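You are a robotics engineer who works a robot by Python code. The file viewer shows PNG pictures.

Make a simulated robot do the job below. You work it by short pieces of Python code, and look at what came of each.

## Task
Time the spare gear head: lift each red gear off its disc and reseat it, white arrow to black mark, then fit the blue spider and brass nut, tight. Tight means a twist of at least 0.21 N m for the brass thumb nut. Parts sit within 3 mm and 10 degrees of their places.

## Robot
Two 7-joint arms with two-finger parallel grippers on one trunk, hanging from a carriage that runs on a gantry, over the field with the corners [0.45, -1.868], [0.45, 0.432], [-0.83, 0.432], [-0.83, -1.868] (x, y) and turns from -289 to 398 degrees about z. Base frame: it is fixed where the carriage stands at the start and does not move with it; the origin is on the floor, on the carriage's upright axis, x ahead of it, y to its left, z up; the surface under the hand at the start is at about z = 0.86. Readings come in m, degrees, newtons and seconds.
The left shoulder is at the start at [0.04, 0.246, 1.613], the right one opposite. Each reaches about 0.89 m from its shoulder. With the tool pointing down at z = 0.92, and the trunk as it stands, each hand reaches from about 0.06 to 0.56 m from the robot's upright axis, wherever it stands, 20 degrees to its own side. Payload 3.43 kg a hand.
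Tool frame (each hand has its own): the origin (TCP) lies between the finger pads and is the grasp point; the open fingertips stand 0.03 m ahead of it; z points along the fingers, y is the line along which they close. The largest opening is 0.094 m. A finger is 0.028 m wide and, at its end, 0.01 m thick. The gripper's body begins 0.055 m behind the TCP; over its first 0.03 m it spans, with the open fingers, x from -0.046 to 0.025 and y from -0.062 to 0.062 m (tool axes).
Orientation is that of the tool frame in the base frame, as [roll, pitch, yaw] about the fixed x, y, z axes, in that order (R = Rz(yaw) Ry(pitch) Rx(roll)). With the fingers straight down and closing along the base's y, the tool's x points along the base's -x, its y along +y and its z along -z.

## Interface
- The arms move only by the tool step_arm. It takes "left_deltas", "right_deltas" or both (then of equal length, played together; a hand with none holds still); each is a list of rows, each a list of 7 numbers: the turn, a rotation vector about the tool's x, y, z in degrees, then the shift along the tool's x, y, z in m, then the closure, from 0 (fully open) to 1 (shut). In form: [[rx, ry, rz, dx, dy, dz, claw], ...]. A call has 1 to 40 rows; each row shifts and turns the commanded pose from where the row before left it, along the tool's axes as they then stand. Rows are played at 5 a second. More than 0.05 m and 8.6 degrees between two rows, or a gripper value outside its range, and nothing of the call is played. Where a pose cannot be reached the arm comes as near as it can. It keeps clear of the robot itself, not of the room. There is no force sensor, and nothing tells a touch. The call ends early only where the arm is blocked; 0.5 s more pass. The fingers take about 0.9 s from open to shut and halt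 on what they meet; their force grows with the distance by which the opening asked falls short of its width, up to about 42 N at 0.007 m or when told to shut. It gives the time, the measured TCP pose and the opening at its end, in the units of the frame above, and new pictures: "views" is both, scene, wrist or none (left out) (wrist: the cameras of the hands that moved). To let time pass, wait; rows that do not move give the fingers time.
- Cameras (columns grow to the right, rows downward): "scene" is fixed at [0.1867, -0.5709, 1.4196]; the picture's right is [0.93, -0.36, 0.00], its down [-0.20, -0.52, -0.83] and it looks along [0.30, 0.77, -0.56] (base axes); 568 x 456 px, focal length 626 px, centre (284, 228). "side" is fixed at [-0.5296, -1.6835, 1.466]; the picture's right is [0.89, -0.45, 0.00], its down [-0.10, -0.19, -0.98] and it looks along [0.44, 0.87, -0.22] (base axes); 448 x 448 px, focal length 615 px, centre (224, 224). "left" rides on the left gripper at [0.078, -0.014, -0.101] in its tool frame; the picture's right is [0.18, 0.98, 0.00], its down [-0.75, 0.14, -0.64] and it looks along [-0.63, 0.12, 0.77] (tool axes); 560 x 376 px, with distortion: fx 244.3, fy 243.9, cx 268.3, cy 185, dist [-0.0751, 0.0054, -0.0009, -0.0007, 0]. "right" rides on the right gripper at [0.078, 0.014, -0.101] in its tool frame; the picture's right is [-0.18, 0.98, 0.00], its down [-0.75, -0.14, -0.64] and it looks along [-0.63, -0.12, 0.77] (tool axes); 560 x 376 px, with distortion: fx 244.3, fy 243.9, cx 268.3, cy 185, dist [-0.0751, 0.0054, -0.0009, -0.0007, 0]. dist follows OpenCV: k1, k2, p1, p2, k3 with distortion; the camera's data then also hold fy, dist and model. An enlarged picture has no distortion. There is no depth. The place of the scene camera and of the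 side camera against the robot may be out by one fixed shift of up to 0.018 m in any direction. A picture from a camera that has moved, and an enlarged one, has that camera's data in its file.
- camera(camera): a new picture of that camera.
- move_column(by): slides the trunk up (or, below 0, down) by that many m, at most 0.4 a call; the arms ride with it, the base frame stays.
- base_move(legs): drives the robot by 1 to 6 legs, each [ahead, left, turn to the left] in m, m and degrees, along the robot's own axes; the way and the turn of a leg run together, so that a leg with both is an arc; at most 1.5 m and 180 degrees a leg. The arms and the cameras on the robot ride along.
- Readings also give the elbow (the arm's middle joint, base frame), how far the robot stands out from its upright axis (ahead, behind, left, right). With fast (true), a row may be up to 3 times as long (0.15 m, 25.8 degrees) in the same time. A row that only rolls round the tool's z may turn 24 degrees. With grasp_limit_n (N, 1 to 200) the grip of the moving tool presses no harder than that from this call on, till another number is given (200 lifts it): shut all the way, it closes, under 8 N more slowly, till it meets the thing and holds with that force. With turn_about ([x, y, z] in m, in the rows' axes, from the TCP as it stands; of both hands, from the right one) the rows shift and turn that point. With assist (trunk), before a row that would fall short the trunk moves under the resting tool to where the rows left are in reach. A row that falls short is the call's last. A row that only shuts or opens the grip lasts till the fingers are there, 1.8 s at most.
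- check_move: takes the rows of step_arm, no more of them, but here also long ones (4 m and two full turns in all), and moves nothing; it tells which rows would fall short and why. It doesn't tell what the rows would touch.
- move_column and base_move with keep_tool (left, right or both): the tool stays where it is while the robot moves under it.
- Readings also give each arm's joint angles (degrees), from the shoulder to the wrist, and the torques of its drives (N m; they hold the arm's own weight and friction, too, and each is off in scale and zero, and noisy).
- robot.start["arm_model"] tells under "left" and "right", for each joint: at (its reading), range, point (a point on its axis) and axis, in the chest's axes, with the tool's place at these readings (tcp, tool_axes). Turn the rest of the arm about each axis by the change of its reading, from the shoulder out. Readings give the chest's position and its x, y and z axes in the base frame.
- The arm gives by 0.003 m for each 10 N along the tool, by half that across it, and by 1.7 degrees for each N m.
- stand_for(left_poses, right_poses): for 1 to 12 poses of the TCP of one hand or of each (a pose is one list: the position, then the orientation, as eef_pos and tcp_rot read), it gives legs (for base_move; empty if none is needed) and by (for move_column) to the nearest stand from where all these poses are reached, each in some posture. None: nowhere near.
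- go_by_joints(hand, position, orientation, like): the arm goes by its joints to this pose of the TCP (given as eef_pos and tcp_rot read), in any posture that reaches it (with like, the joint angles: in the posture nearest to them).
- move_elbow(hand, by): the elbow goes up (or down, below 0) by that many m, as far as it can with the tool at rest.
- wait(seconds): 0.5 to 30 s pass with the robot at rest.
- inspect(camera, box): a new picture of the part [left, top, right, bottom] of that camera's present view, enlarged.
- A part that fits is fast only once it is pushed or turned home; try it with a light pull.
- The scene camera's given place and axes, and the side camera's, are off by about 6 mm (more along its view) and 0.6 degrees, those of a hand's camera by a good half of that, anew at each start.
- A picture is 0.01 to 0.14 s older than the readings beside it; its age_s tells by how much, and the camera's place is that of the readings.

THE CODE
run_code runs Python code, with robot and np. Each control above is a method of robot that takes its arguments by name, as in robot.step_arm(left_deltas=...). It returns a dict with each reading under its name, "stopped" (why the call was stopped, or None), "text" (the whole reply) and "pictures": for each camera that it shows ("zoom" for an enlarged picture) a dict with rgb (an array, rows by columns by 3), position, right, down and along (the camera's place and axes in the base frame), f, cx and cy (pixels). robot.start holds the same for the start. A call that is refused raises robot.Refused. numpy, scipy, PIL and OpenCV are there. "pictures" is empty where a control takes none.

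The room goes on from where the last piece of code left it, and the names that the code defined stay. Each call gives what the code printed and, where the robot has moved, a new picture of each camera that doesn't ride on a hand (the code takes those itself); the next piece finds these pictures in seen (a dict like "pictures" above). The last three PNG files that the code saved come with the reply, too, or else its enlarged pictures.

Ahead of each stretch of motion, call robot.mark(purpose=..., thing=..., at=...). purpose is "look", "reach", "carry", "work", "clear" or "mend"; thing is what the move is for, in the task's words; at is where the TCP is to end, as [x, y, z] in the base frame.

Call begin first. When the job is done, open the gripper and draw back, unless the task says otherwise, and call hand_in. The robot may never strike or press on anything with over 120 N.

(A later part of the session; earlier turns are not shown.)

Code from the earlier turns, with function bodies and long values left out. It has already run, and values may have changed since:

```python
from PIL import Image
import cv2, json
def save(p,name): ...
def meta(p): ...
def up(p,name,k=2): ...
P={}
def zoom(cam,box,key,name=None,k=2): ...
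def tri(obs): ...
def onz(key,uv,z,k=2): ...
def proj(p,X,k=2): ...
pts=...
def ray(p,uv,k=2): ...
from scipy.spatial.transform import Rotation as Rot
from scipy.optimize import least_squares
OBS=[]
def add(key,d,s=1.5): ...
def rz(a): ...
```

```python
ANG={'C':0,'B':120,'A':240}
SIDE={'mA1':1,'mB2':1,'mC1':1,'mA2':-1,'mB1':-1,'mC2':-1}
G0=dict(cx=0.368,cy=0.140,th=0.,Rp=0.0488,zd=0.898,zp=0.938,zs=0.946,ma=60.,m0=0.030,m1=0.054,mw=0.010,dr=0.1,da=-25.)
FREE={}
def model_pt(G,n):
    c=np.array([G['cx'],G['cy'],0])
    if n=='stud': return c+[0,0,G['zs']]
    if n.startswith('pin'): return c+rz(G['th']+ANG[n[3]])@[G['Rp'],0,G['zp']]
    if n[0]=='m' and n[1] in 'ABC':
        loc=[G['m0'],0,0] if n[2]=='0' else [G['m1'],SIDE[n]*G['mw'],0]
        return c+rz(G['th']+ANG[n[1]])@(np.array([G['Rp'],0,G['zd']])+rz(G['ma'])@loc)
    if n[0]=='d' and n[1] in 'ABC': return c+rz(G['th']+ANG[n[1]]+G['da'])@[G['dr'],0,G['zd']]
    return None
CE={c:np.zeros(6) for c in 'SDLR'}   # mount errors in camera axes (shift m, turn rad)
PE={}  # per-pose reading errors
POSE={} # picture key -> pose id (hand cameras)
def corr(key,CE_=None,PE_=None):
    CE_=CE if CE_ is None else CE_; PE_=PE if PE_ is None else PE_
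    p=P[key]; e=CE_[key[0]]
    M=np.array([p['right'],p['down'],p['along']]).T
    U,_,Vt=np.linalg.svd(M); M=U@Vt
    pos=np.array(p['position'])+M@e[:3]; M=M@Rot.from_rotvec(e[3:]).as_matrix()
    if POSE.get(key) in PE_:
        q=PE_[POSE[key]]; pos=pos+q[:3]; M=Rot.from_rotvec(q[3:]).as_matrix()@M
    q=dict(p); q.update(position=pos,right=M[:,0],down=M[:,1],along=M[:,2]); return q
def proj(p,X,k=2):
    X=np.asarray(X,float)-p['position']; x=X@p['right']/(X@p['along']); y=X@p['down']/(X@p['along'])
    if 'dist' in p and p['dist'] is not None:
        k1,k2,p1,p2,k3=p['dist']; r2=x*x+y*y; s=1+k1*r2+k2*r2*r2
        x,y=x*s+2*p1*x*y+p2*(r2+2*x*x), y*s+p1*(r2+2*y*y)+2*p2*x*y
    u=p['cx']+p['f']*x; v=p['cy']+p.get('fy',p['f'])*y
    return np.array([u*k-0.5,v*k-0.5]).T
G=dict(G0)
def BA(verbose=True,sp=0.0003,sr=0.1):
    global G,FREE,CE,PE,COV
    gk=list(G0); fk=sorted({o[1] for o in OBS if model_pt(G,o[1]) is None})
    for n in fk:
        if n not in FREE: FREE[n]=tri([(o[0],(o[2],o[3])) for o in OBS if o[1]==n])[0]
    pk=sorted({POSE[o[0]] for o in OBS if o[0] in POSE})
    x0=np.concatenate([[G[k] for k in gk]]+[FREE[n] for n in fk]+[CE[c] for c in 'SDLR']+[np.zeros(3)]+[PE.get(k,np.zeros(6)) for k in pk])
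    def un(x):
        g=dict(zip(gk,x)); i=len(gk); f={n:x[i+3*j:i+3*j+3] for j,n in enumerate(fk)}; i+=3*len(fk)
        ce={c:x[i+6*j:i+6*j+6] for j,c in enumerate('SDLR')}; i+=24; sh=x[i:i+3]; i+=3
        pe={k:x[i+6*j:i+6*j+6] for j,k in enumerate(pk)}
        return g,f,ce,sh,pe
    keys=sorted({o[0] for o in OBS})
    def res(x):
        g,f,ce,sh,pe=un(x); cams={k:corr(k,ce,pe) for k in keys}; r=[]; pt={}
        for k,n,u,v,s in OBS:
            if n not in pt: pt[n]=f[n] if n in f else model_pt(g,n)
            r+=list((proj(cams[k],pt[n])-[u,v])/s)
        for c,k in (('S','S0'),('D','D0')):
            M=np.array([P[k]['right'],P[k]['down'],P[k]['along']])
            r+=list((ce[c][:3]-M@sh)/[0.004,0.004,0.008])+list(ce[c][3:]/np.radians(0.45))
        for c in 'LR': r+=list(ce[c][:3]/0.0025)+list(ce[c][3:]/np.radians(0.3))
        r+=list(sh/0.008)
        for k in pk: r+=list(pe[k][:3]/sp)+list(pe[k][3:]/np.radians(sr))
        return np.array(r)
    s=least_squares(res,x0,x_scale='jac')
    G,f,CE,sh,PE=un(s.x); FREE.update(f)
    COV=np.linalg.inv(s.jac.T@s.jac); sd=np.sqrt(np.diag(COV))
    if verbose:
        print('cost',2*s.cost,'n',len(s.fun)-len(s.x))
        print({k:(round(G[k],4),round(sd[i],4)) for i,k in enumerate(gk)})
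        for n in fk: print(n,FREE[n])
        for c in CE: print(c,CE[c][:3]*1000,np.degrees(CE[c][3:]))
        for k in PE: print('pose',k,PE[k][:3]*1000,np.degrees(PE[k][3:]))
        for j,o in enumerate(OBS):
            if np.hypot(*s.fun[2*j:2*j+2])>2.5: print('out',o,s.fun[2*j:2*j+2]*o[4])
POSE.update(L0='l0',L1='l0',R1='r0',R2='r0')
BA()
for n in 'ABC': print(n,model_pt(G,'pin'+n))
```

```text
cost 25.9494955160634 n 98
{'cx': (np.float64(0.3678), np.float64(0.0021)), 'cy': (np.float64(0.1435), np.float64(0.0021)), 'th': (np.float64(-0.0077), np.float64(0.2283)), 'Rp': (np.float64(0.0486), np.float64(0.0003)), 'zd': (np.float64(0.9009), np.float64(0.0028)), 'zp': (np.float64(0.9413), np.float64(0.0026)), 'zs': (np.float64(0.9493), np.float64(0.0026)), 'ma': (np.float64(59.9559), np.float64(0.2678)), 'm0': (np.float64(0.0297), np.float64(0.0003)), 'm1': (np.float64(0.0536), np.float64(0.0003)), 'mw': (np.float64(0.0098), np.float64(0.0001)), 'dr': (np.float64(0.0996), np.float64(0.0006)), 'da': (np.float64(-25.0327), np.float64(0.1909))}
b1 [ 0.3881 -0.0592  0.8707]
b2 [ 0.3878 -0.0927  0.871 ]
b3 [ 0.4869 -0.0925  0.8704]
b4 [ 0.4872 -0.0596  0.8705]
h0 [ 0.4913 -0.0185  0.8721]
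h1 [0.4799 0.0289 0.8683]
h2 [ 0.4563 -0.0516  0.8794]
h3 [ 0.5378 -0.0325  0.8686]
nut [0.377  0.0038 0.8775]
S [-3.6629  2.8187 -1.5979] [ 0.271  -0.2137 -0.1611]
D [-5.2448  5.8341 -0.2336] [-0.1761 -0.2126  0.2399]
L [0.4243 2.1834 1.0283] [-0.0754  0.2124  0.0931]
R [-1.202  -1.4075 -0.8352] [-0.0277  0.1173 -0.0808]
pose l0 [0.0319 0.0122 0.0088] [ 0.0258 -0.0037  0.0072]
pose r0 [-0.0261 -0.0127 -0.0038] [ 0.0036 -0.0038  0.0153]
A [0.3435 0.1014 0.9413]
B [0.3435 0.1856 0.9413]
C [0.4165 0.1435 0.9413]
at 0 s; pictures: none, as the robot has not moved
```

```python
D0_=np.diag([-1.,1,-1])
def Rpsi(psi): return rz(psi)@D0_
def rd_pose(r,h): return np.array(r[h+'_eef_pos'],float),Rot.from_euler('xyz',r[h+'_tcp_rot'],degrees=True).as_matrix()
def psi_of(R): M=R@D0_; return np.degrees(np.arctan2(M[1,0],M[0,0]))
def tilt_of(R): return np.degrees(-R[:2,2])
CMD={}
for h in ('left','right'):
    p,R=rd_pose(robot.start,h); CMD[h]=dict(p=p,R=R,c=0.0)
LAST=robot.start
def claw(w): return float(np.clip(1-w/0.0943,0,1))
def rows_for(h,poses):
    p,R=CMD[h]['p'].copy(),CMD[h]['R'].copy(); rows=[]
    for q,Q,c in poses:
        d=R.T@(np.asarray(q)-p); w=Rot.from_matrix(R.T@Q).as_rotvec(degrees=True)
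        rows.append([float(v) for v in (*w,*d,c)]); p,R=np.asarray(q,float),Q
    return rows
def ss(t): t=np.clip(t,0,1); return t*t*(3-2*t)
def trap(t,a=0.25):
    t=np.clip(t,0,1); v=1/(1-a)
    return v*t*t/(2*a) if t<a else (1-v*(1-t)**2/(2*a) if t>1-a else v*(t-a/2))
def line(h,p1,R1,c1,n,start=None,prof=trap):
    p0,R0,c0=start if start else (CMD[h]['p'],CMD[h]['R'],CMD[h]['c'])
    w=Rot.from_matrix(R0.T@R1).as_rotvec(); out=[]
    for i in range(1,n+1):
        s=prof(i/n); out.append((p0+(np.asarray(p1)-p0)*s,R0@Rot.from_rotvec(w*s).as_matrix(),c0+(c1-c0)*s))
    return out
def show(r,h):
    p,R=rd_pose(r,h)
    print(h,'t',r['time_s'],'stop',r['stopped'],'pos',p,'err mm',(p-CMD[h]['p'])*1000,'psi %.2f'%psi_of(R),'rot err',Rot.from_matrix(R@CMD[h]['R'].T).as_rotvec(degrees=True),'w',r[h+'_grip_width'])
    print('   q',r[h+'_joint angles'],'tau',r[h+'_joint torques'],'chest',r['chest position'])
def play(left=None,right=None,**kw):
    global LAST
    a={}
    if left is not None: a['left_deltas']=rows_for('left',left)
    if right is not None: a['right_deltas']=rows_for('right',right)
    r=robot.step_arm(**a,**kw); LAST=r
    for h,ps in (('left',left),('right',right)):
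        if ps is not None:
            CMD[h]=dict(p=np.array(ps[-1][0],float),R=ps[-1][1],c=ps[-1][2]); show(r,h)
    if r['stopped']: print(r['text'])
    return r
def check(left=None,right=None):
    a={}
    if left is not None: a['left_deltas']=rows_for('left',left)
    if right is not None: a['right_deltas']=rows_for('right',right)
    for k,v in a.items():
        v=np.array(v); print(k,len(v),'max turn',np.linalg.norm(v[:,:3],axis=1).max(),'max shift',np.linalg.norm(v[:,3:6],axis=1).max())
    print(robot.check_move(**a)['text'])
pB=model_pt(G,'pinB')
tgt=np.array([pB[0],pB[1],1.005])
path=line('left',tgt,Rpsi(-90),claw(0.044),15)
check(left=path)
robot.mark(purpose='reach',thing='red gear',at=[float(pB[0]),float(pB[1]),0.948])
r=play(left=path)
print(r['text'])
r=robot.camera(camera='left'); p=list(r['pictures'].values())[0]; P['L2f']=p; up(p,'c.png'); print(meta(p))
```

```text
left_deltas 15 max turn 7.991111111111122 max shift 0.01675743392306983
left hand would fall short: row 3, 4, 5, 6, 7, 8, 9, 10, 11, 12, 13, 14 (row 3: the arm would meet the robot's body; short by 0.011 m and 5.0 degrees; another posture of the arm reaches the last pose; with assist the robot looks for a place from which the rows are in reach)
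left t 1.7 stop None pos [0.2704 0.1798 1.168 ] err mm [-73.1274  -5.8039 163.    ] psi -4.30 rot err [ 0.0058  0.1554 85.7   ] w 0.0894
   q [-25.4, 2.8, -11.1, 130.6, -8.0, -105.4, 14.6] tau [1.52, -0.97, 0.04, 8.56, 0.08, -0.09, 0.03] chest [-0.0003, -0.0001, 1.6134]
time_s: 1.7
left_eef_pos: [0.2704, 0.1798, 1.168]
left_tcp_rot: [-179.9, -0.1, 175.7]
left_grip_width: 0.0894
left_joint angles: [-25.4, 2.8, -11.1, 130.6, -8.0, -105.4, 14.6]
left_joint torques: [1.52, -0.97, 0.04, 8.56, 0.08, -0.09, 0.03]
left_elbow: [-0.0781, 0.2573, 1.294]
left hand out of reach, approached as far as the arm can: row 3 (row 3: the arm would meet the robot's body; short by 0.011 m and 5.0 degrees)
right_eef_pos: [0.4558, -0.0771, 1.1551]
right_tcp_rot: [180.0, -0.1, -179.9]
right_grip_width: 0.0942
right_joint angles: [9.6, -4.2, -21.1, 93.8, -1.8, -104.3, 23.2]
right_joint torques: [12.98, -4.21, -0.32, 9.68, 0.1, 0.01, -0.24]
right_elbow: [0.1255, -0.2133, 1.2867]
left joints allow a turn about the tool's z of: [0.0, -170.0]
trunk travel left (down, up): [-0.766, 0.015]
robot x, y, heading: [0.0022, 0.0017, -0.1]
stands out: [0.508, 0.146, 0.316, 0.308]
chest position: [-0.0003, -0.0001, 1.6134]
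chest axes: [[1.0, 0.0, 0.0], [0.0, 1.0, 0.0], [0.0, 0.0, 1.0]]
{'position': array([0.1907, 0.17  , 1.2692]), 'right': array([-0.1079,  0.9941,  0.0001]), 'down': array([0.7632, 0.0827, 0.6409]), 'along': array([ 0.6371,  0.0692, -0.7676]), 'f': 244.3, 'cx': 268.3, 'cy': 185.0, 'fy': 243.9, 'dist': array([-0.0751,  0.0054, -0.0009, -0.0007,  0.    ]), 'model': 'radial', 'age_s': 0.042, 'rgb': (376, 560, 3)}
at 2 s; pictures: scene, side, c.png
```

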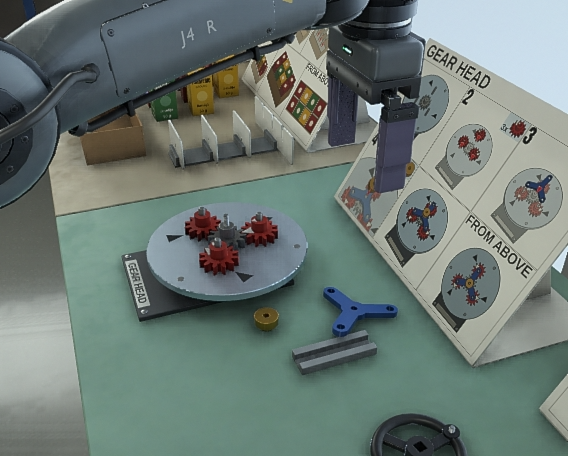

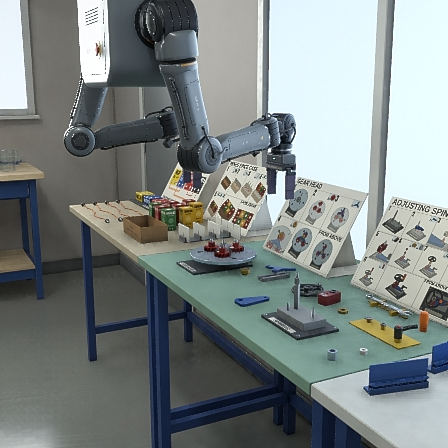

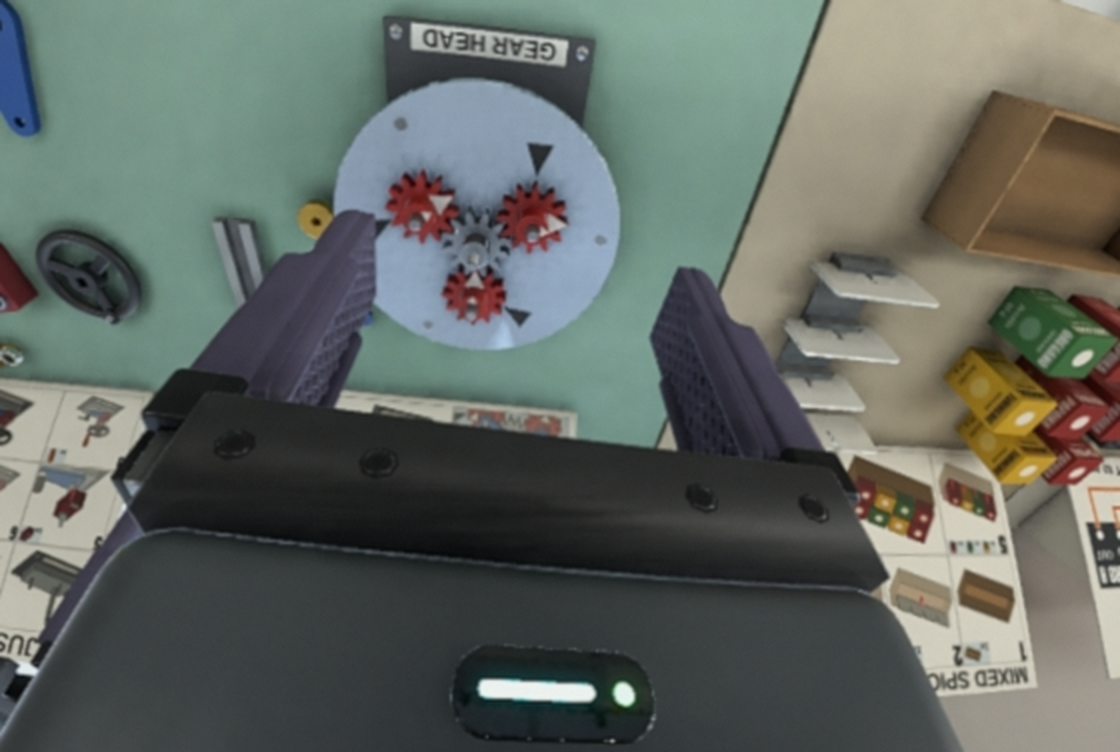

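```python
p,R=rd_pose(LAST,'left'); CMD['left']=dict(p=p,R=R,c=claw(0.0894))
def chk(left=None,right=None,pr=True):
    a={}
    if left is not None: a['left_deltas']=rows_for('left',left)
    if right is not None: a['right_deltas']=rows_for('right',right)
    t=robot.check_move(**a)['text']
    if pr: print(t)
    return t
c=claw(0.044)
def turn(p,a,b,n,c=c): return [(np.array(p,float),Rpsi(a+(b-a)*i/n),c) for i in range(1,n+1)]
base=line('left',tgt,Rpsi(-4.3),c,6)
chk(base)
chk(base+turn(tgt,-4.3,-94.3,9))
chk(base+turn(tgt,-4.3,145.7,15))
low=np.array([tgt[0],tgt[1],0.948])
base=line('left',low,Rpsi(-4.3),c,6)
chk(base+turn(low,-4.3,-94.3,9))
chk(base+turn(low,-4.3,145.7,15))
```

```text
every row is in reach
every row is in reach
every row is in reach
every row is in reach
every row is in reach
at 2 s; pictures: scene, side
```

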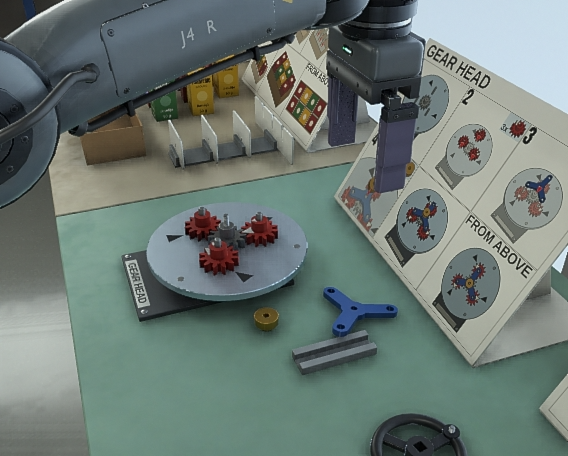

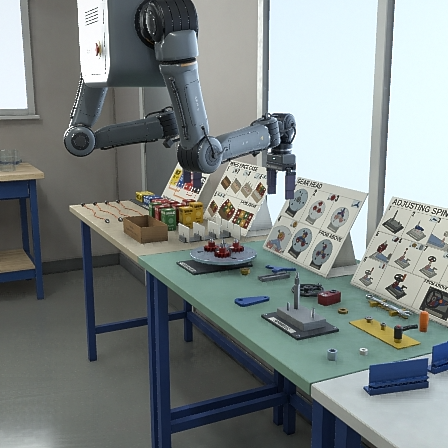

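```python
def go(left=None,right=None,**kw):
    t=chk(left,right,pr=False)
    if 'fall short' in t or 'every row is in reach' not in t:
        print('NOT PLAYED:',t); return None
    return play(left,right,**kw)
def path_psi(h,p1,psi1,c1,n,t0=0.,t1=1.,psi0=None,start=None,pt=(0.,1.),ct=(0.,1.)):
    p0,R0,c0=start if start else (CMD[h]['p'],CMD[h]['R'],CMD[h]['c'])
    if psi0 is None: psi0=psi_of(R0)
    w=Rot.from_matrix(Rpsi(psi0).T@R0).as_rotvec(); out=[]
    for i in range(1,n+1):
        t=i/n; s=trap((t-pt[0])/(pt[1]-pt[0])); a=trap((t-t0)/(t1-t0),0.2); b=np.clip((t-ct[0])/(ct[1]-ct[0]),0,1)
        out.append((p0+(np.asarray(p1)-p0)*s,Rpsi(psi0+(psi1-psi0)*a)@Rot.from_rotvec(w*(1-s)).as_matrix(),c0+(c1-c0)*b))
    return out
for t0,n in ((0.2,17),(0.25,18),(0.3,20),(0.4,22)):
    path=path_psi('left',tgt,-90,c,n,t0=t0,pt=(0,0.85))
    t=chk(path); v=np.array(rows_for('left',path)); print(np.linalg.norm(v[:,:3],axis=1).max())
    if t.strip()=='every row is in reach': break
r=go(left=path)
r=robot.camera(camera='left'); p=list(r['pictures'].values())[0]; P['L2f']=p; up(p,'c.png'); print(meta(p))
```

```text
every row is in reach
7.876857079617298
left t 5.4 stop None pos [0.342  0.1841 1.0058] err mm [-1.5274 -1.5039  0.8   ] psi -90.10 rot err [ 0.3001  0.0997 -0.0997] w 0.0436
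   q [-8.0, 8.4, -10.0, 92.0, -42.1, -80.1, -37.2] tau [6.79, 0.57, 1.39, 7.82, -0.06, -0.01, -0.05] chest [-0.0003, -0.0001, 1.6134]
{'position': array([0.3285, 0.2623, 1.1058]), 'right': array([0.9828, 0.1849, 0.0014]), 'down': array([ 0.1413, -0.7553,  0.64  ]), 'along': array([ 0.1194, -0.6288, -0.7684]), 'f': 244.3, 'cx': 268.3, 'cy': 185.0, 'fy': 243.9, 'dist': array([-0.0751,  0.0054, -0.0009, -0.0007,  0.    ]), 'model': 'radial', 'age_s': 0.017, 'rgb': (376, 560, 3)}
at 5 s; pictures: scene, side, c.png
```

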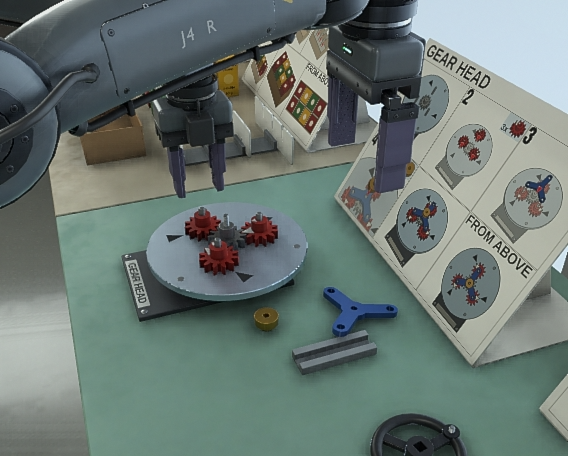

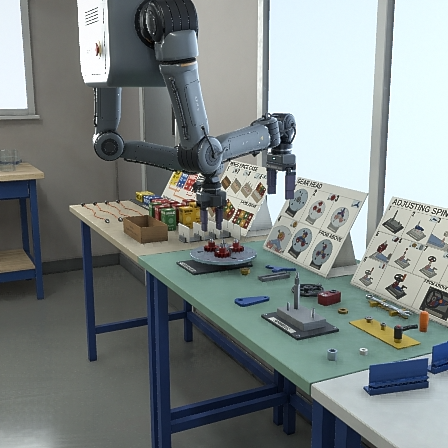

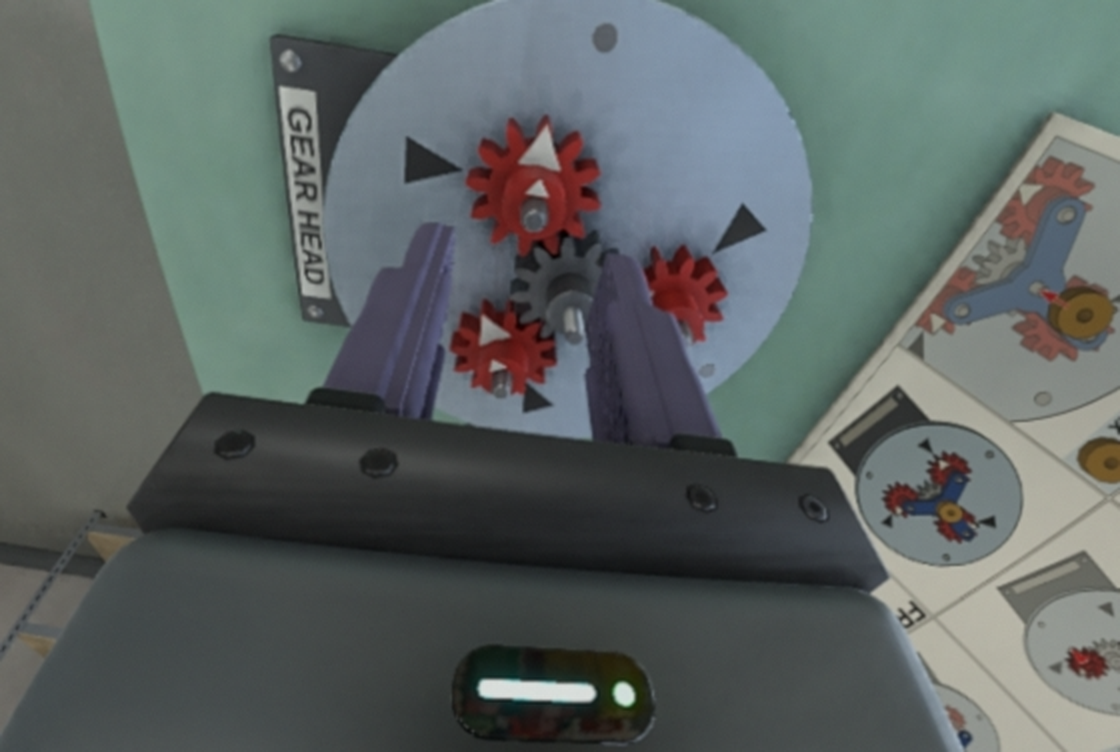

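```python
from scipy.ndimage import map_coordinates, gaussian_filter
def refine_tri(img,c3,dark=True):
    # c3: rough corners in picture pixel indices; returns sub-pixel corners
    g=img.astype(float).mean(2); g=gaussian_filter(g,0.7); c3=np.array(c3,float)
    for W in (4,2.5):
        L=[];q=[]
        for i in range(3):
            a,b,o=c3[i],c3[(i+1)%3],c3[(i+2)%3]; t=(b-a)/np.linalg.norm(b-a); n=np.array([-t[1],t[0]])
            if n@(o-a)>0: n=-n
            pts=[]
            for s in np.linspace(0.22,0.78,15):
                m=a+(b-a)*s; d=np.arange(-W,W+.01,0.25); xy=m+d[:,None]*n
                v=map_coordinates(g,[xy[:,1],xy[:,0]],order=3,mode='nearest'); gr=np.gradient(v)*(1 if dark else -1)
                j=gr.argmax(); w=np.clip(gr-0.5*gr[j],0,None); pts.append(m+n*(w@d)/max(w.sum(),1e-9))
            pts=np.array(pts); m=pts.mean(0); _,S,Vt=np.linalg.svd(pts-m); L.append((Vt[1],Vt[1]@m)); q.append(S[1]/np.sqrt(15))
        c3=np.array([np.linalg.solve([L[i-1][0],L[i][0]],[L[i-1][1],L[i][1]]) for i in range(3)])
    return c3,max(q)
def auto(key,marks='ABC',dots='ABC',s=1.2,commit=True):
    p=corr(key); img=np.asarray(p['rgb']); H,Wd=img.shape[:2]; out={}
    f=img.astype(float); g=f.mean(2); sat=(f.max(2)-f.min(2))/(f.max(2)+1)
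    for m in marks:
        names=['m%s%d'%(m,i) for i in range(3)]; c3=np.array([proj(p,model_pt(G,n),1) for n in names])
        if (c3<3).any() or (c3[:,0]>Wd-4).any() or (c3[:,1]>H-4).any(): continue
        tpl=np.zeros((H,Wd),np.uint8); cv2.fillConvexPoly(tpl,np.round(c3).astype(np.int32),1)
        ring=cv2.dilate(tpl,np.ones((7,7),np.uint8))-tpl; yi,xi=np.nonzero(tpl); yo,xo=np.nonzero(ring); best=(-1e9,0,0)
        for dy in range(-16,17):
            for dx in range(-16,17):
                sc=g[np.clip(yo+dy,0,H-1),np.clip(xo+dx,0,Wd-1)].mean()-g[np.clip(yi+dy,0,H-1),np.clip(xi+dx,0,Wd-1)].mean()
                if sc>best[0]: best=(sc,dx,dy)
        c,q=refine_tri(img,c3+best[1:])
        ok=q<0.3 and best[0]>40 and np.abs(c-c3-best[1:]).max()<4
        print(key,m,'score %.0f q %.2f'%(best[0],q),'shift',(c-c3).mean(0),'ok' if ok else 'REJ')
        if ok:
            for n,x in zip(names,c): out[n]=((x[0]+.5)*2-.5,(x[1]+.5)*2-.5)
    if commit: add(key,out,s)
    return out
def snap(cam,X,half,key,name=None,pose=None):
    r=robot.camera(camera=cam); p=list(r['pictures'].values())[0]; k0=key+'f'; P[k0]=p
    u,v=proj(corr(k0),np.array(X),1); H,W=np.asarray(p['rgb']).shape[:2]
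    hx,hy=half*W/H,half
    u=np.clip(u,hx,W-hx); v=np.clip(v,hy,H-hy)
    z=zoom(cam,[int(round(u-hx)),int(round(v-hy)),int(round(u+hx)),int(round(v+hy))],key,name)
    if pose: POSE[key]=pose; POSE[k0]=pose
    return z
z=zoom('left',[180,5,400,215],'L2','a.png'); POSE['L2']='l2'; POSE['L2f']='l2'
print(auto('L2',commit=False))
z=zoom('left',[195,50,335,145],'L3','b.png'); POSE['L3']='l2'
z=zoom('scene',[150,150,260,240],'S3','c.png')
```

```text
L2 A score 70 q 0.22 shift [ 0.2694 -7.5476] ok
L2 B score 73 q 0.04 shift [ -1.4815 -13.1103] ok
L2 C score 85 q 0.04 shift [  1.7995 -11.9389] ok
{'mA0': (np.float64(459.8926795990972), np.float64(665.833892238329)), 'mA1': (np.float64(507.72895413159597), np.float64(705.7677211000995)), 'mA2': (np.float64(454.3091447116934), np.float64(719.4252347078526)), 'mB0': (np.float64(354.6723838674815), np.float64(306.7156280466471)), 'mB1': (np.float64(254.36939225071697), np.float64(243.89157962887253)), 'mB2': (np.float64(254.04257301570973), np.float64(328.5154598892326)), 'mC0': (np.float64(777.2143670702004), np.float64(448.46601413063155)), 'mC1': (np.float64(832.3085081317003), np.float64(358.92393806126796)), 'mC2': (np.float64(874.852000100498), np.float64(406.79872549826507))}
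at 5 s; pictures: a.png, b.png, c.png
```

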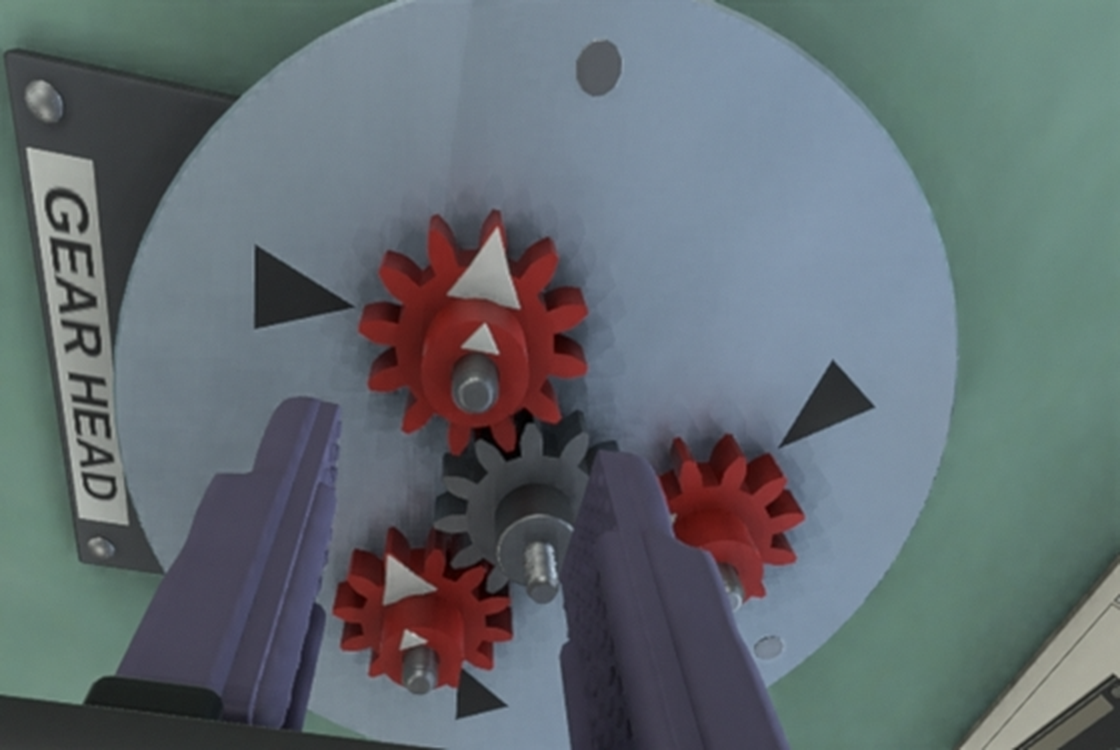

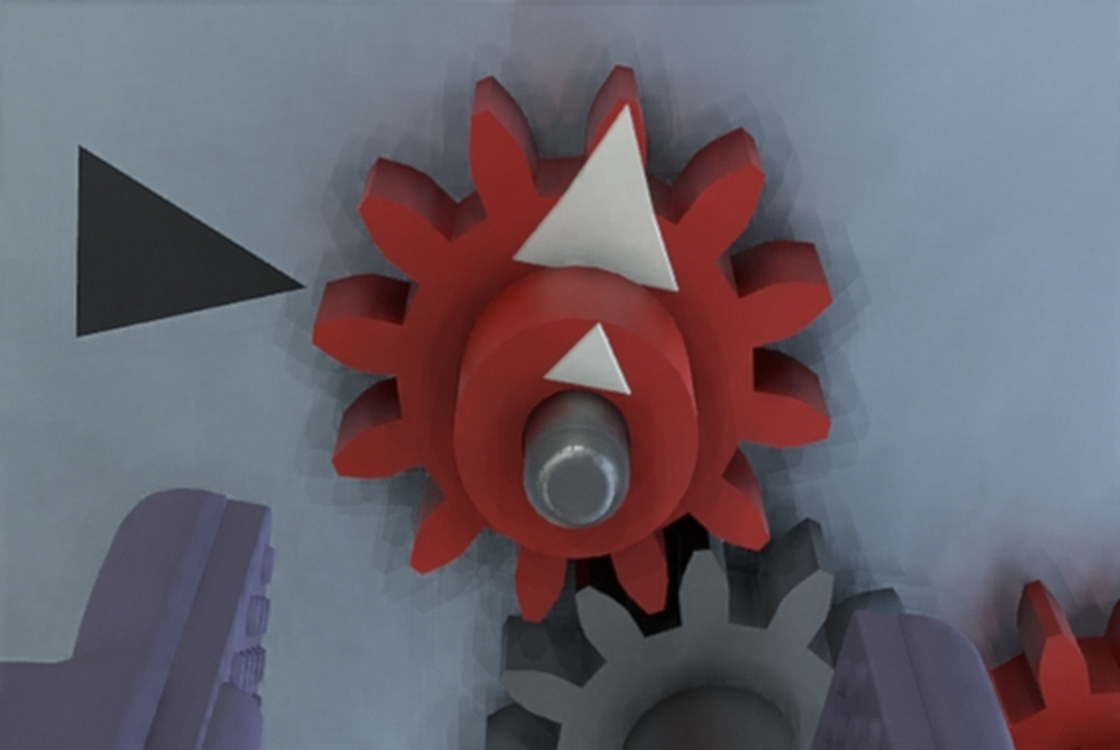

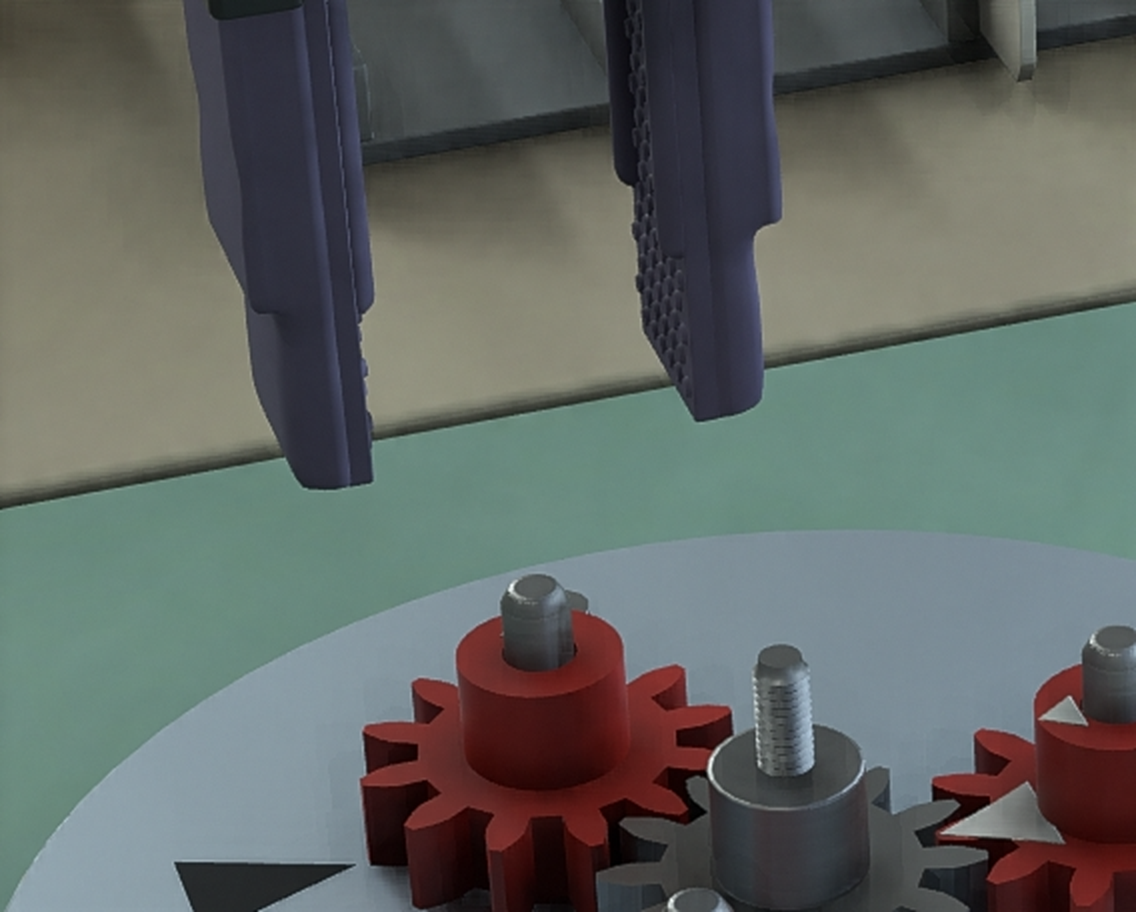

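```python
TP={}
def regpose(pid,h,r=None):
    r=r or LAST; p,R=rd_pose(r,h); TP[pid]=(p,R,r[h+'_grip_width'])
regpose('l0','left',robot.start); regpose('r0','right',robot.start); regpose('l2','left')
def corr(key,CE_=None,PE_=None):
    CE_=CE if CE_ is None else CE_; PE_=PE if PE_ is None else PE_
    p=P[key]; e=CE_[key[0]]
    M=np.array([p['right'],p['down'],p['along']]).T
    U,_,Vt=np.linalg.svd(M); M=U@Vt
    pos=np.array(p['position'])+M@e[:3]; M=M@Rot.from_rotvec(e[3:]).as_matrix()
    if POSE.get(key) in PE_:
        q=PE_[POSE[key]]; t=TP[POSE[key]][0]; Q=Rot.from_rotvec(q[3:]).as_matrix(); pos=t+Q@(pos-t)+q[:3]; M=Q@M
    q=dict(p); q.update(position=pos,right=M[:,0],down=M[:,1],along=M[:,2]); return q
def true_pose(pid,PE_=None):
    PE_=PE if PE_ is None else PE_
    p,R,w=TP[pid]; q=PE_.get(pid,np.zeros(6)); return p+q[:3],Rot.from_rotvec(q[3:]).as_matrix()@R,w
G0.update(fw=0.014,fg=0.0); G.update(fw=0.014,fg=0.0)
def BA(verbose=True,sp=0.0003,sr=0.1):
    global G,FREE,CE,PE,COV
    gk=list(G0); fk=sorted({o[1] for o in OBS if o[1][0]!='T' and model_pt(G,o[1]) is None})
    for n in fk:
        if n not in FREE: FREE[n]=tri([(o[0],(o[2],o[3])) for o in OBS if o[1]==n])[0]
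    pk=sorted({POSE[o[0]] for o in OBS if o[0] in POSE}|{o[1].split(':')[1] for o in OBS if o[1][0]=='T'})
    x0=np.concatenate([[G[k] for k in gk]]+[FREE[n] for n in fk]+[CE[c] for c in 'SDLR']+[np.zeros(3)]+[PE.get(k,np.zeros(6)) for k in pk])
    def un(x):
        g=dict(zip(gk,x)); i=len(gk); f={n:x[i+3*j:i+3*j+3] for j,n in enumerate(fk)}; i+=3*len(fk)
        ce={c:x[i+6*j:i+6*j+6] for j,c in enumerate('SDLR')}; i+=24; sh=x[i:i+3]; i+=3
        pe={k:x[i+6*j:i+6*j+6] for j,k in enumerate(pk)}
        return g,f,ce,sh,pe
    keys=sorted({o[0] for o in OBS}); names=sorted({o[1] for o in OBS})
    idx={k:[j for j,o in enumerate(OBS) if o[0]==k] for k in keys}; UV=np.array([o[2:4] for o in OBS],float); SG=np.array([o[4] for o in OBS],float)
    def res(x):
        g,f,ce,sh,pe=un(x); pt={}
        for n in names:
            if n[0]=='T':
                _,pid,sx,sy=n.split(':'); p,R,w=true_pose(pid,pe); pt[n]=p+R@[float(sx)*g['fw'],float(sy)*(w/2+g['fg']),0.03]
            else: pt[n]=f[n] if n in f else model_pt(g,n)
        E=np.zeros((len(OBS),2))
        for k in keys: E[idx[k]]=proj(corr(k,ce,pe),np.array([pt[OBS[j][1]] for j in idx[k]]))
        r=list(((E-UV)/SG[:,None]).ravel())
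        for c,k in (('S','S0'),('D','D0')):
            M=np.array([P[k]['right'],P[k]['down'],P[k]['along']])
            r+=list((ce[c][:3]-M@sh)/[0.004,0.004,0.008])+list(ce[c][3:]/np.radians(0.45))
        for c in 'LR': r+=list(ce[c][:3]/0.0025)+list(ce[c][3:]/np.radians(0.3))
        r+=list(sh/0.008)+[(g['fw']-0.014)/0.001,g['fg']/0.001]
        for k in pk: r+=list(pe[k][:3]/sp)+list(pe[k][3:]/np.radians(sr))
        return np.array(r)
    s=least_squares(res,x0,x_scale='jac',max_nfev=15)
    G,f,CE,sh,PE=un(s.x); FREE.update(f)
    COV=np.linalg.inv(s.jac.T@s.jac); sd=np.sqrt(np.diag(COV))
    print('cost %.1f'%(2*s.cost),'n',len(s.fun)-len(s.x))
    print(' '.join('%s=%.4f(%.4f)'%(k,G[k],sd[i]) for i,k in enumerate(gk)))
    if verbose:
        for n in fk: print(n,FREE[n])
        for c in CE: print(c,CE[c][:3]*1000,np.degrees(CE[c][3:]))
        for k in PE: print('pose',k,PE[k][:3]*1000,np.degrees(PE[k][3:]))
    for j,o in enumerate(OBS):
        if np.hypot(*s.fun[2*j:2*j+2])>2.5: print('out',o,s.fun[2*j:2*j+2]*o[4])
auto('L2',marks='BC')
add('L2',dict(pinB=(474,395),stud=(542,590),pinA=(418,682),dB=(598,67),dC=(767,647),mA1=(508,706),mA2=(455,719)))
add('L3',dict(pinB=(578,483)),2.5); auto('L3',marks='B',s=2)
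add('L3',{'T:l2:1:-1':(270,507),'T:l2:1:1':(860,612)},4)
add('S3',{'T:l2:-1:-1':(372,482),'T:l2:-1:1':(697,421),'T:l2:1:1':(643,330)},3)
BA()
for n in 'ABC': print(n,model_pt(G,'pin'+n))
```

```text
L2 B score 73 q 0.04 shift [ -1.4815 -13.1103] ok
L2 C score 85 q 0.04 shift [  1.7995 -11.9389] ok
L3 B score 30 q 1.73 shift [ -5.1708 -16.1549] REJ
cost 55.3 n 136
cx=0.3690(0.0004) cy=0.1473(0.0004) th=0.0678(0.1963) Rp=0.0488(0.0002) zd=0.9014(0.0006) zp=0.9418(0.0005) zs=0.9497(0.0006) ma=60.0601(0.2231) m0=0.0298(0.0002) m1=0.0539(0.0002) mw=0.0099(0.0001) dr=0.1000(0.0003) da=-24.9566(0.1558) fw=0.0138(0.0004) fg=0.0011(0.0002)
b1 [ 0.3899 -0.0558  0.8707]
b2 [ 0.3897 -0.0893  0.8708]
b3 [ 0.489  -0.089   0.8705]
b4 [ 0.4893 -0.0559  0.8705]
h0 [ 0.4933 -0.0148  0.8723]
h1 [0.4818 0.0328 0.8685]
h2 [ 0.4582 -0.048   0.8795]
h3 [ 0.54   -0.0287  0.8687]
nut [0.3786 0.0074 0.8776]
S [-2.3146  0.9645 -1.4396] [ 0.3314 -0.2991 -0.2324]
D [-3.6175  5.5723 -3.4674] [-0.1405 -0.2724  0.2255]
L [ 0.9494  5.0361 -0.163 ] [-0.0706  0.542   0.1486]
R [ 1.1025 -0.4915 -1.0338] [-0.1062  0.3292 -0.0413]
pose l0 [-0.1642  0.3585 -0.1157] [0.1069 0.0817 0.0548]
pose l2 [ 0.1803 -0.3764  0.1124] [-0.0701  0.0207 -0.0333]
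pose r0 [-0.0118  0.0184  0.0068] [ 0.0191 -0.0175  0.0246]
A [0.3447 0.105  0.9418]
B [0.3446 0.1895 0.9418]
C [0.4179 0.1474 0.9418]
at 5 s; pictures: none, as the robot has not moved
```

```python
def onz(key,uv,z,k=2):
    o,d=ray(corr(key),uv,k); return o+d*(z-o[2])/d[2]
def tri(obs):
    A=np.zeros((3,3));b=np.zeros(3);rs=[ray(corr(k),uv) for k,uv in obs]
    for o,d in rs:
        M=np.eye(3)-np.outer(d,d);A+=M;b+=M@o
    x=np.linalg.solve(A,b)
    return x,np.array([np.linalg.norm((np.eye(3)-np.outer(d,d))@(x-o)) for o,d in rs])
for k in ('arrA','arrC','arrC_s','arrA_s'):
    x,e=tri(pts[k]); d=x-model_pt(G,'pin'+k[3]); print(k,x,e,'r',np.hypot(*d[:2]),'ang',np.degrees(np.arctan2(d[1],d[0])),'h',x[2]-G['zd'])
for o in ([('L0',(842,344)),('L3',(627,104))],[('L0',(779,363)),('L3',(599,323))]):
    x,e=tri(o); d=x-model_pt(G,'pinB'); print('B',x,e,'r',np.hypot(*d[:2]),'ang',np.degrees(np.arctan2(d[1],d[0])),'h',x[2]-G['zd'])
def circ(c,r,R=np.eye(3),n=90):
    a=np.linspace(0,2*np.pi,n); return np.array(c)+(np.stack([r*np.cos(a),r*np.sin(a),0*a],1))@R.T
def overlay(key,curves,name,k=2):
    p=corr(key); im=np.array(Image.fromarray(np.asarray(p['rgb']).astype(np.uint8)).resize((p['rgb'].shape[1]*k,p['rgb'].shape[0]*k),Image.LANCZOS))
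    for c in curves:
        uv=proj(p,np.atleast_2d(c),k)
        if len(uv)==1: cv2.drawMarker(im,tuple(int(round(v)) for v in uv[0]),(0,255,255),cv2.MARKER_CROSS,12,1)
        else: cv2.polylines(im,[np.round(uv*16).astype(np.int32)],False,(255,255,0),1,cv2.LINE_AA,4)
    Image.fromarray(im).save(name)
def headcurves():
    cs=[]
    for n in 'ABC':
        c=model_pt(G,'pin'+n); cs+= [circ([c[0],c[1],G['zd']+0.030],0.012),circ([c[0],c[1],G['zd']+0.014],0.012),circ([c[0],c[1],G['zd']+0.030],0.005),circ([c[0],c[1],G['zd']+0.014],0.028),c]
    c=model_pt(G,'stud'); cs+=[circ([c[0],c[1],G['zd']+0.030],0.012),circ([c[0],c[1],G['zd']+0.030],0.004),c]
    return cs
def fingercurves(pid):
    p,R,w=true_pose(pid); return [np.array([p+R@[x,s*(w/2+G['fg']),z] for x,z in ((0.014,0),(0.014,0.03),(-0.014,0.03),(-0.014,0))]) for s in (1,-1)]
overlay('S3',headcurves()+fingercurves('l2'),'a.png'); overlay('L3',headcurves()+fingercurves('l2'),'b.png')
```

```text
arrA [0.3312 0.1283 0.9155] [0.0001 0.0001] r 0.026898695480747525 ang 120.0590452243403 h 0.014052200562224781
arrC [0.3909 0.1473 0.9151] [0.0003 0.0003] r 0.026959847303403225 ang -179.79912210409387 h 0.013705700696374334
arrC_s [0.4062 0.1472 0.9314] [0.0003 0.0003] r 0.011622921368115593 ang -179.08716346446113 h 0.030030388172384792
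arrA_s [0.3387 0.1147 0.9315] [0. 0.] r 0.011453960376166215 ang 121.72478692525168 h 0.030044865369056928
B [0.3445 0.2165 0.9153] [0.0001 0.0001] r 0.02690240960463462 ang 90.09419954106083 h 0.013893468426607103
B [0.3447 0.2011 0.9317] [0.0002 0.0002] r 0.01150673117643531 ang 89.60325763549743 h 0.030274694114449496
at 5 s; pictures: a.png, b.png
```

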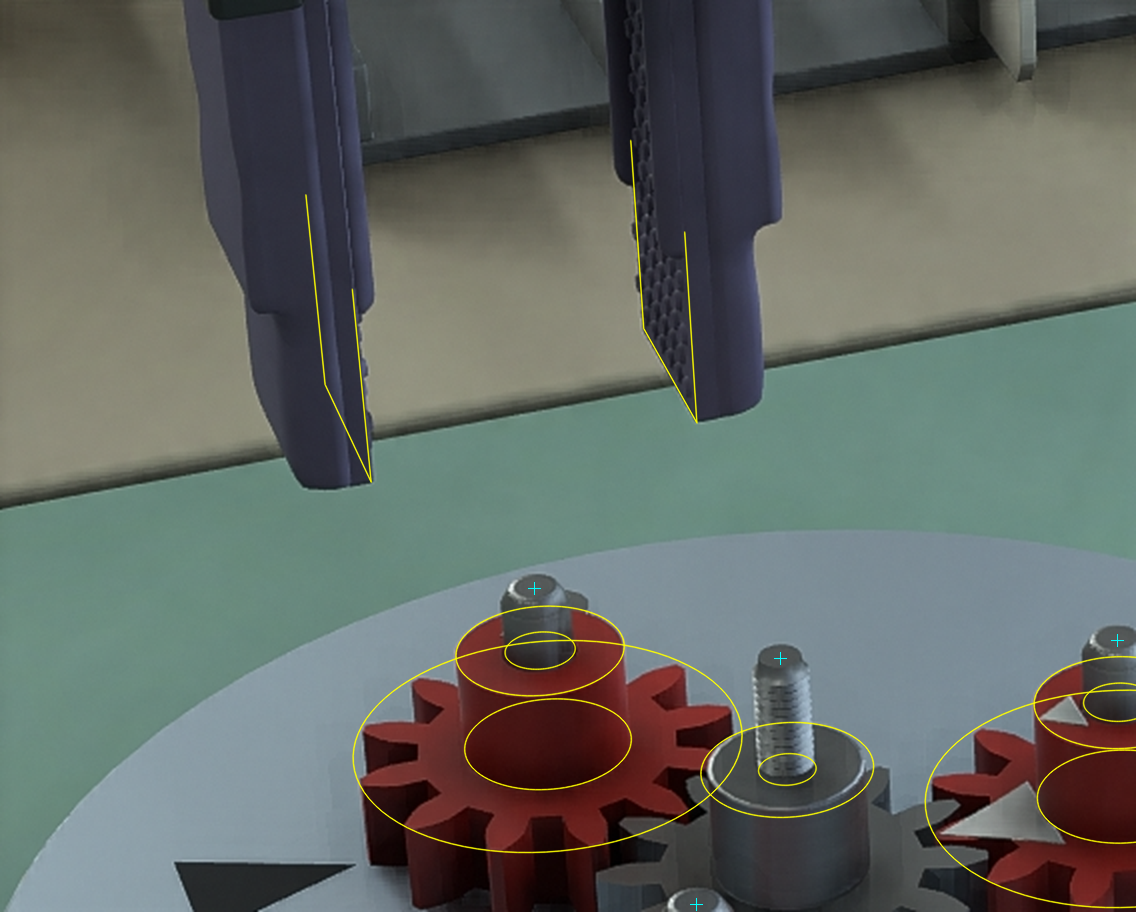

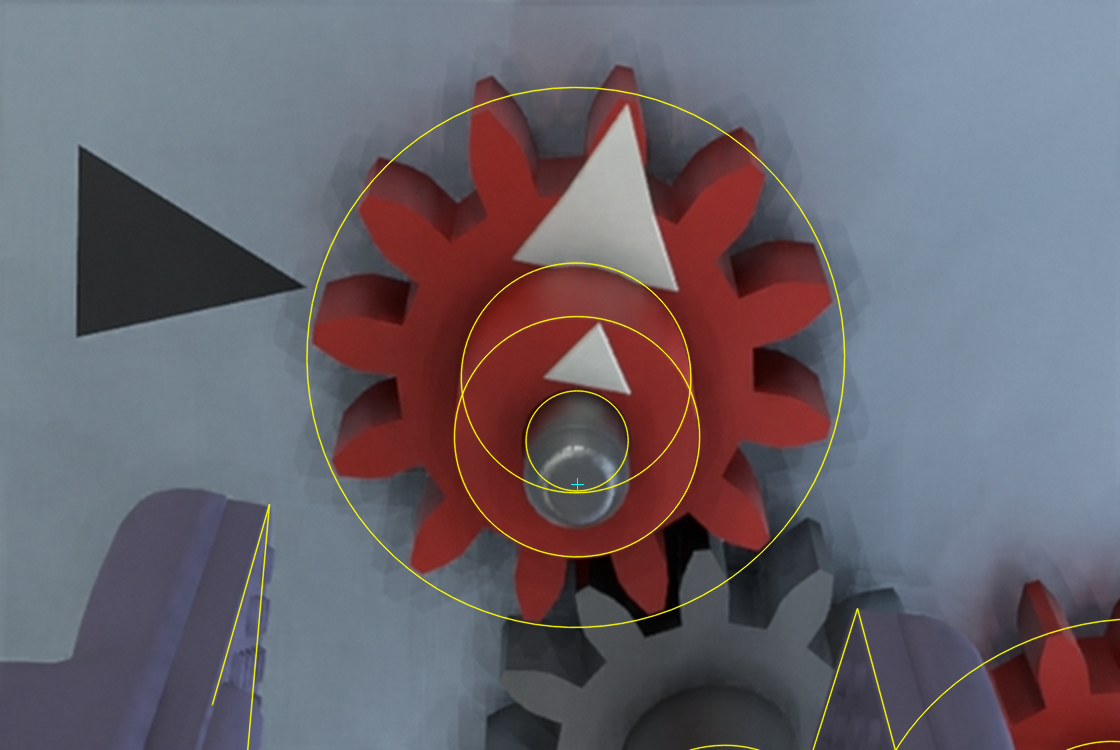

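```python
def sync(h,r=None):
    p,R=rd_pose(r or LAST,h); CMD[h]['p']=p; CMD[h]['R']=R
sync('left')
pB=model_pt(G,'pinB'); ZG=G['zd']+0.014+0.002+0.03
print(ZG)
robot.mark(purpose='reach',thing='red gear',at=[float(pB[0]),float(pB[1]),float(ZG)])
path=line('left',[pB[0],pB[1],ZG],Rpsi(-90),claw(0.036),7)
r=go(left=path)
regpose('l4','left')
z=snap('left',[pB[0],pB[1],0.92],85,'L4','a.png','l4')
auto('L4',commit=False)
z=zoom('scene',[160,175,245,245],'S4','b.png')
overlay('L4',headcurves()+fingercurves('l4'),'a.png');overlay('S4',headcurves()+fingercurves('l4'),'b.png')
```

```text
0.9474083575434255
left t 7.4 stop None pos [0.3445 0.1896 0.9477] err mm [-0.089   0.0502  0.2916] psi -89.60 rot err [-0.3996 -0.1014  0.4003] w 0.036
   q [-3.7, 13.5, -18.7, 80.1, -34.0, -68.4, -37.5] tau [7.08, 0.63, 2.41, 7.7, 0.01, -0.1, -0.03] chest [-0.0003, -0.0001, 1.6134]
L4 B score 73 q 0.07 shift [-1.5978  2.5861] ok
at 7 s; pictures: scene, side, a.png, b.png
```

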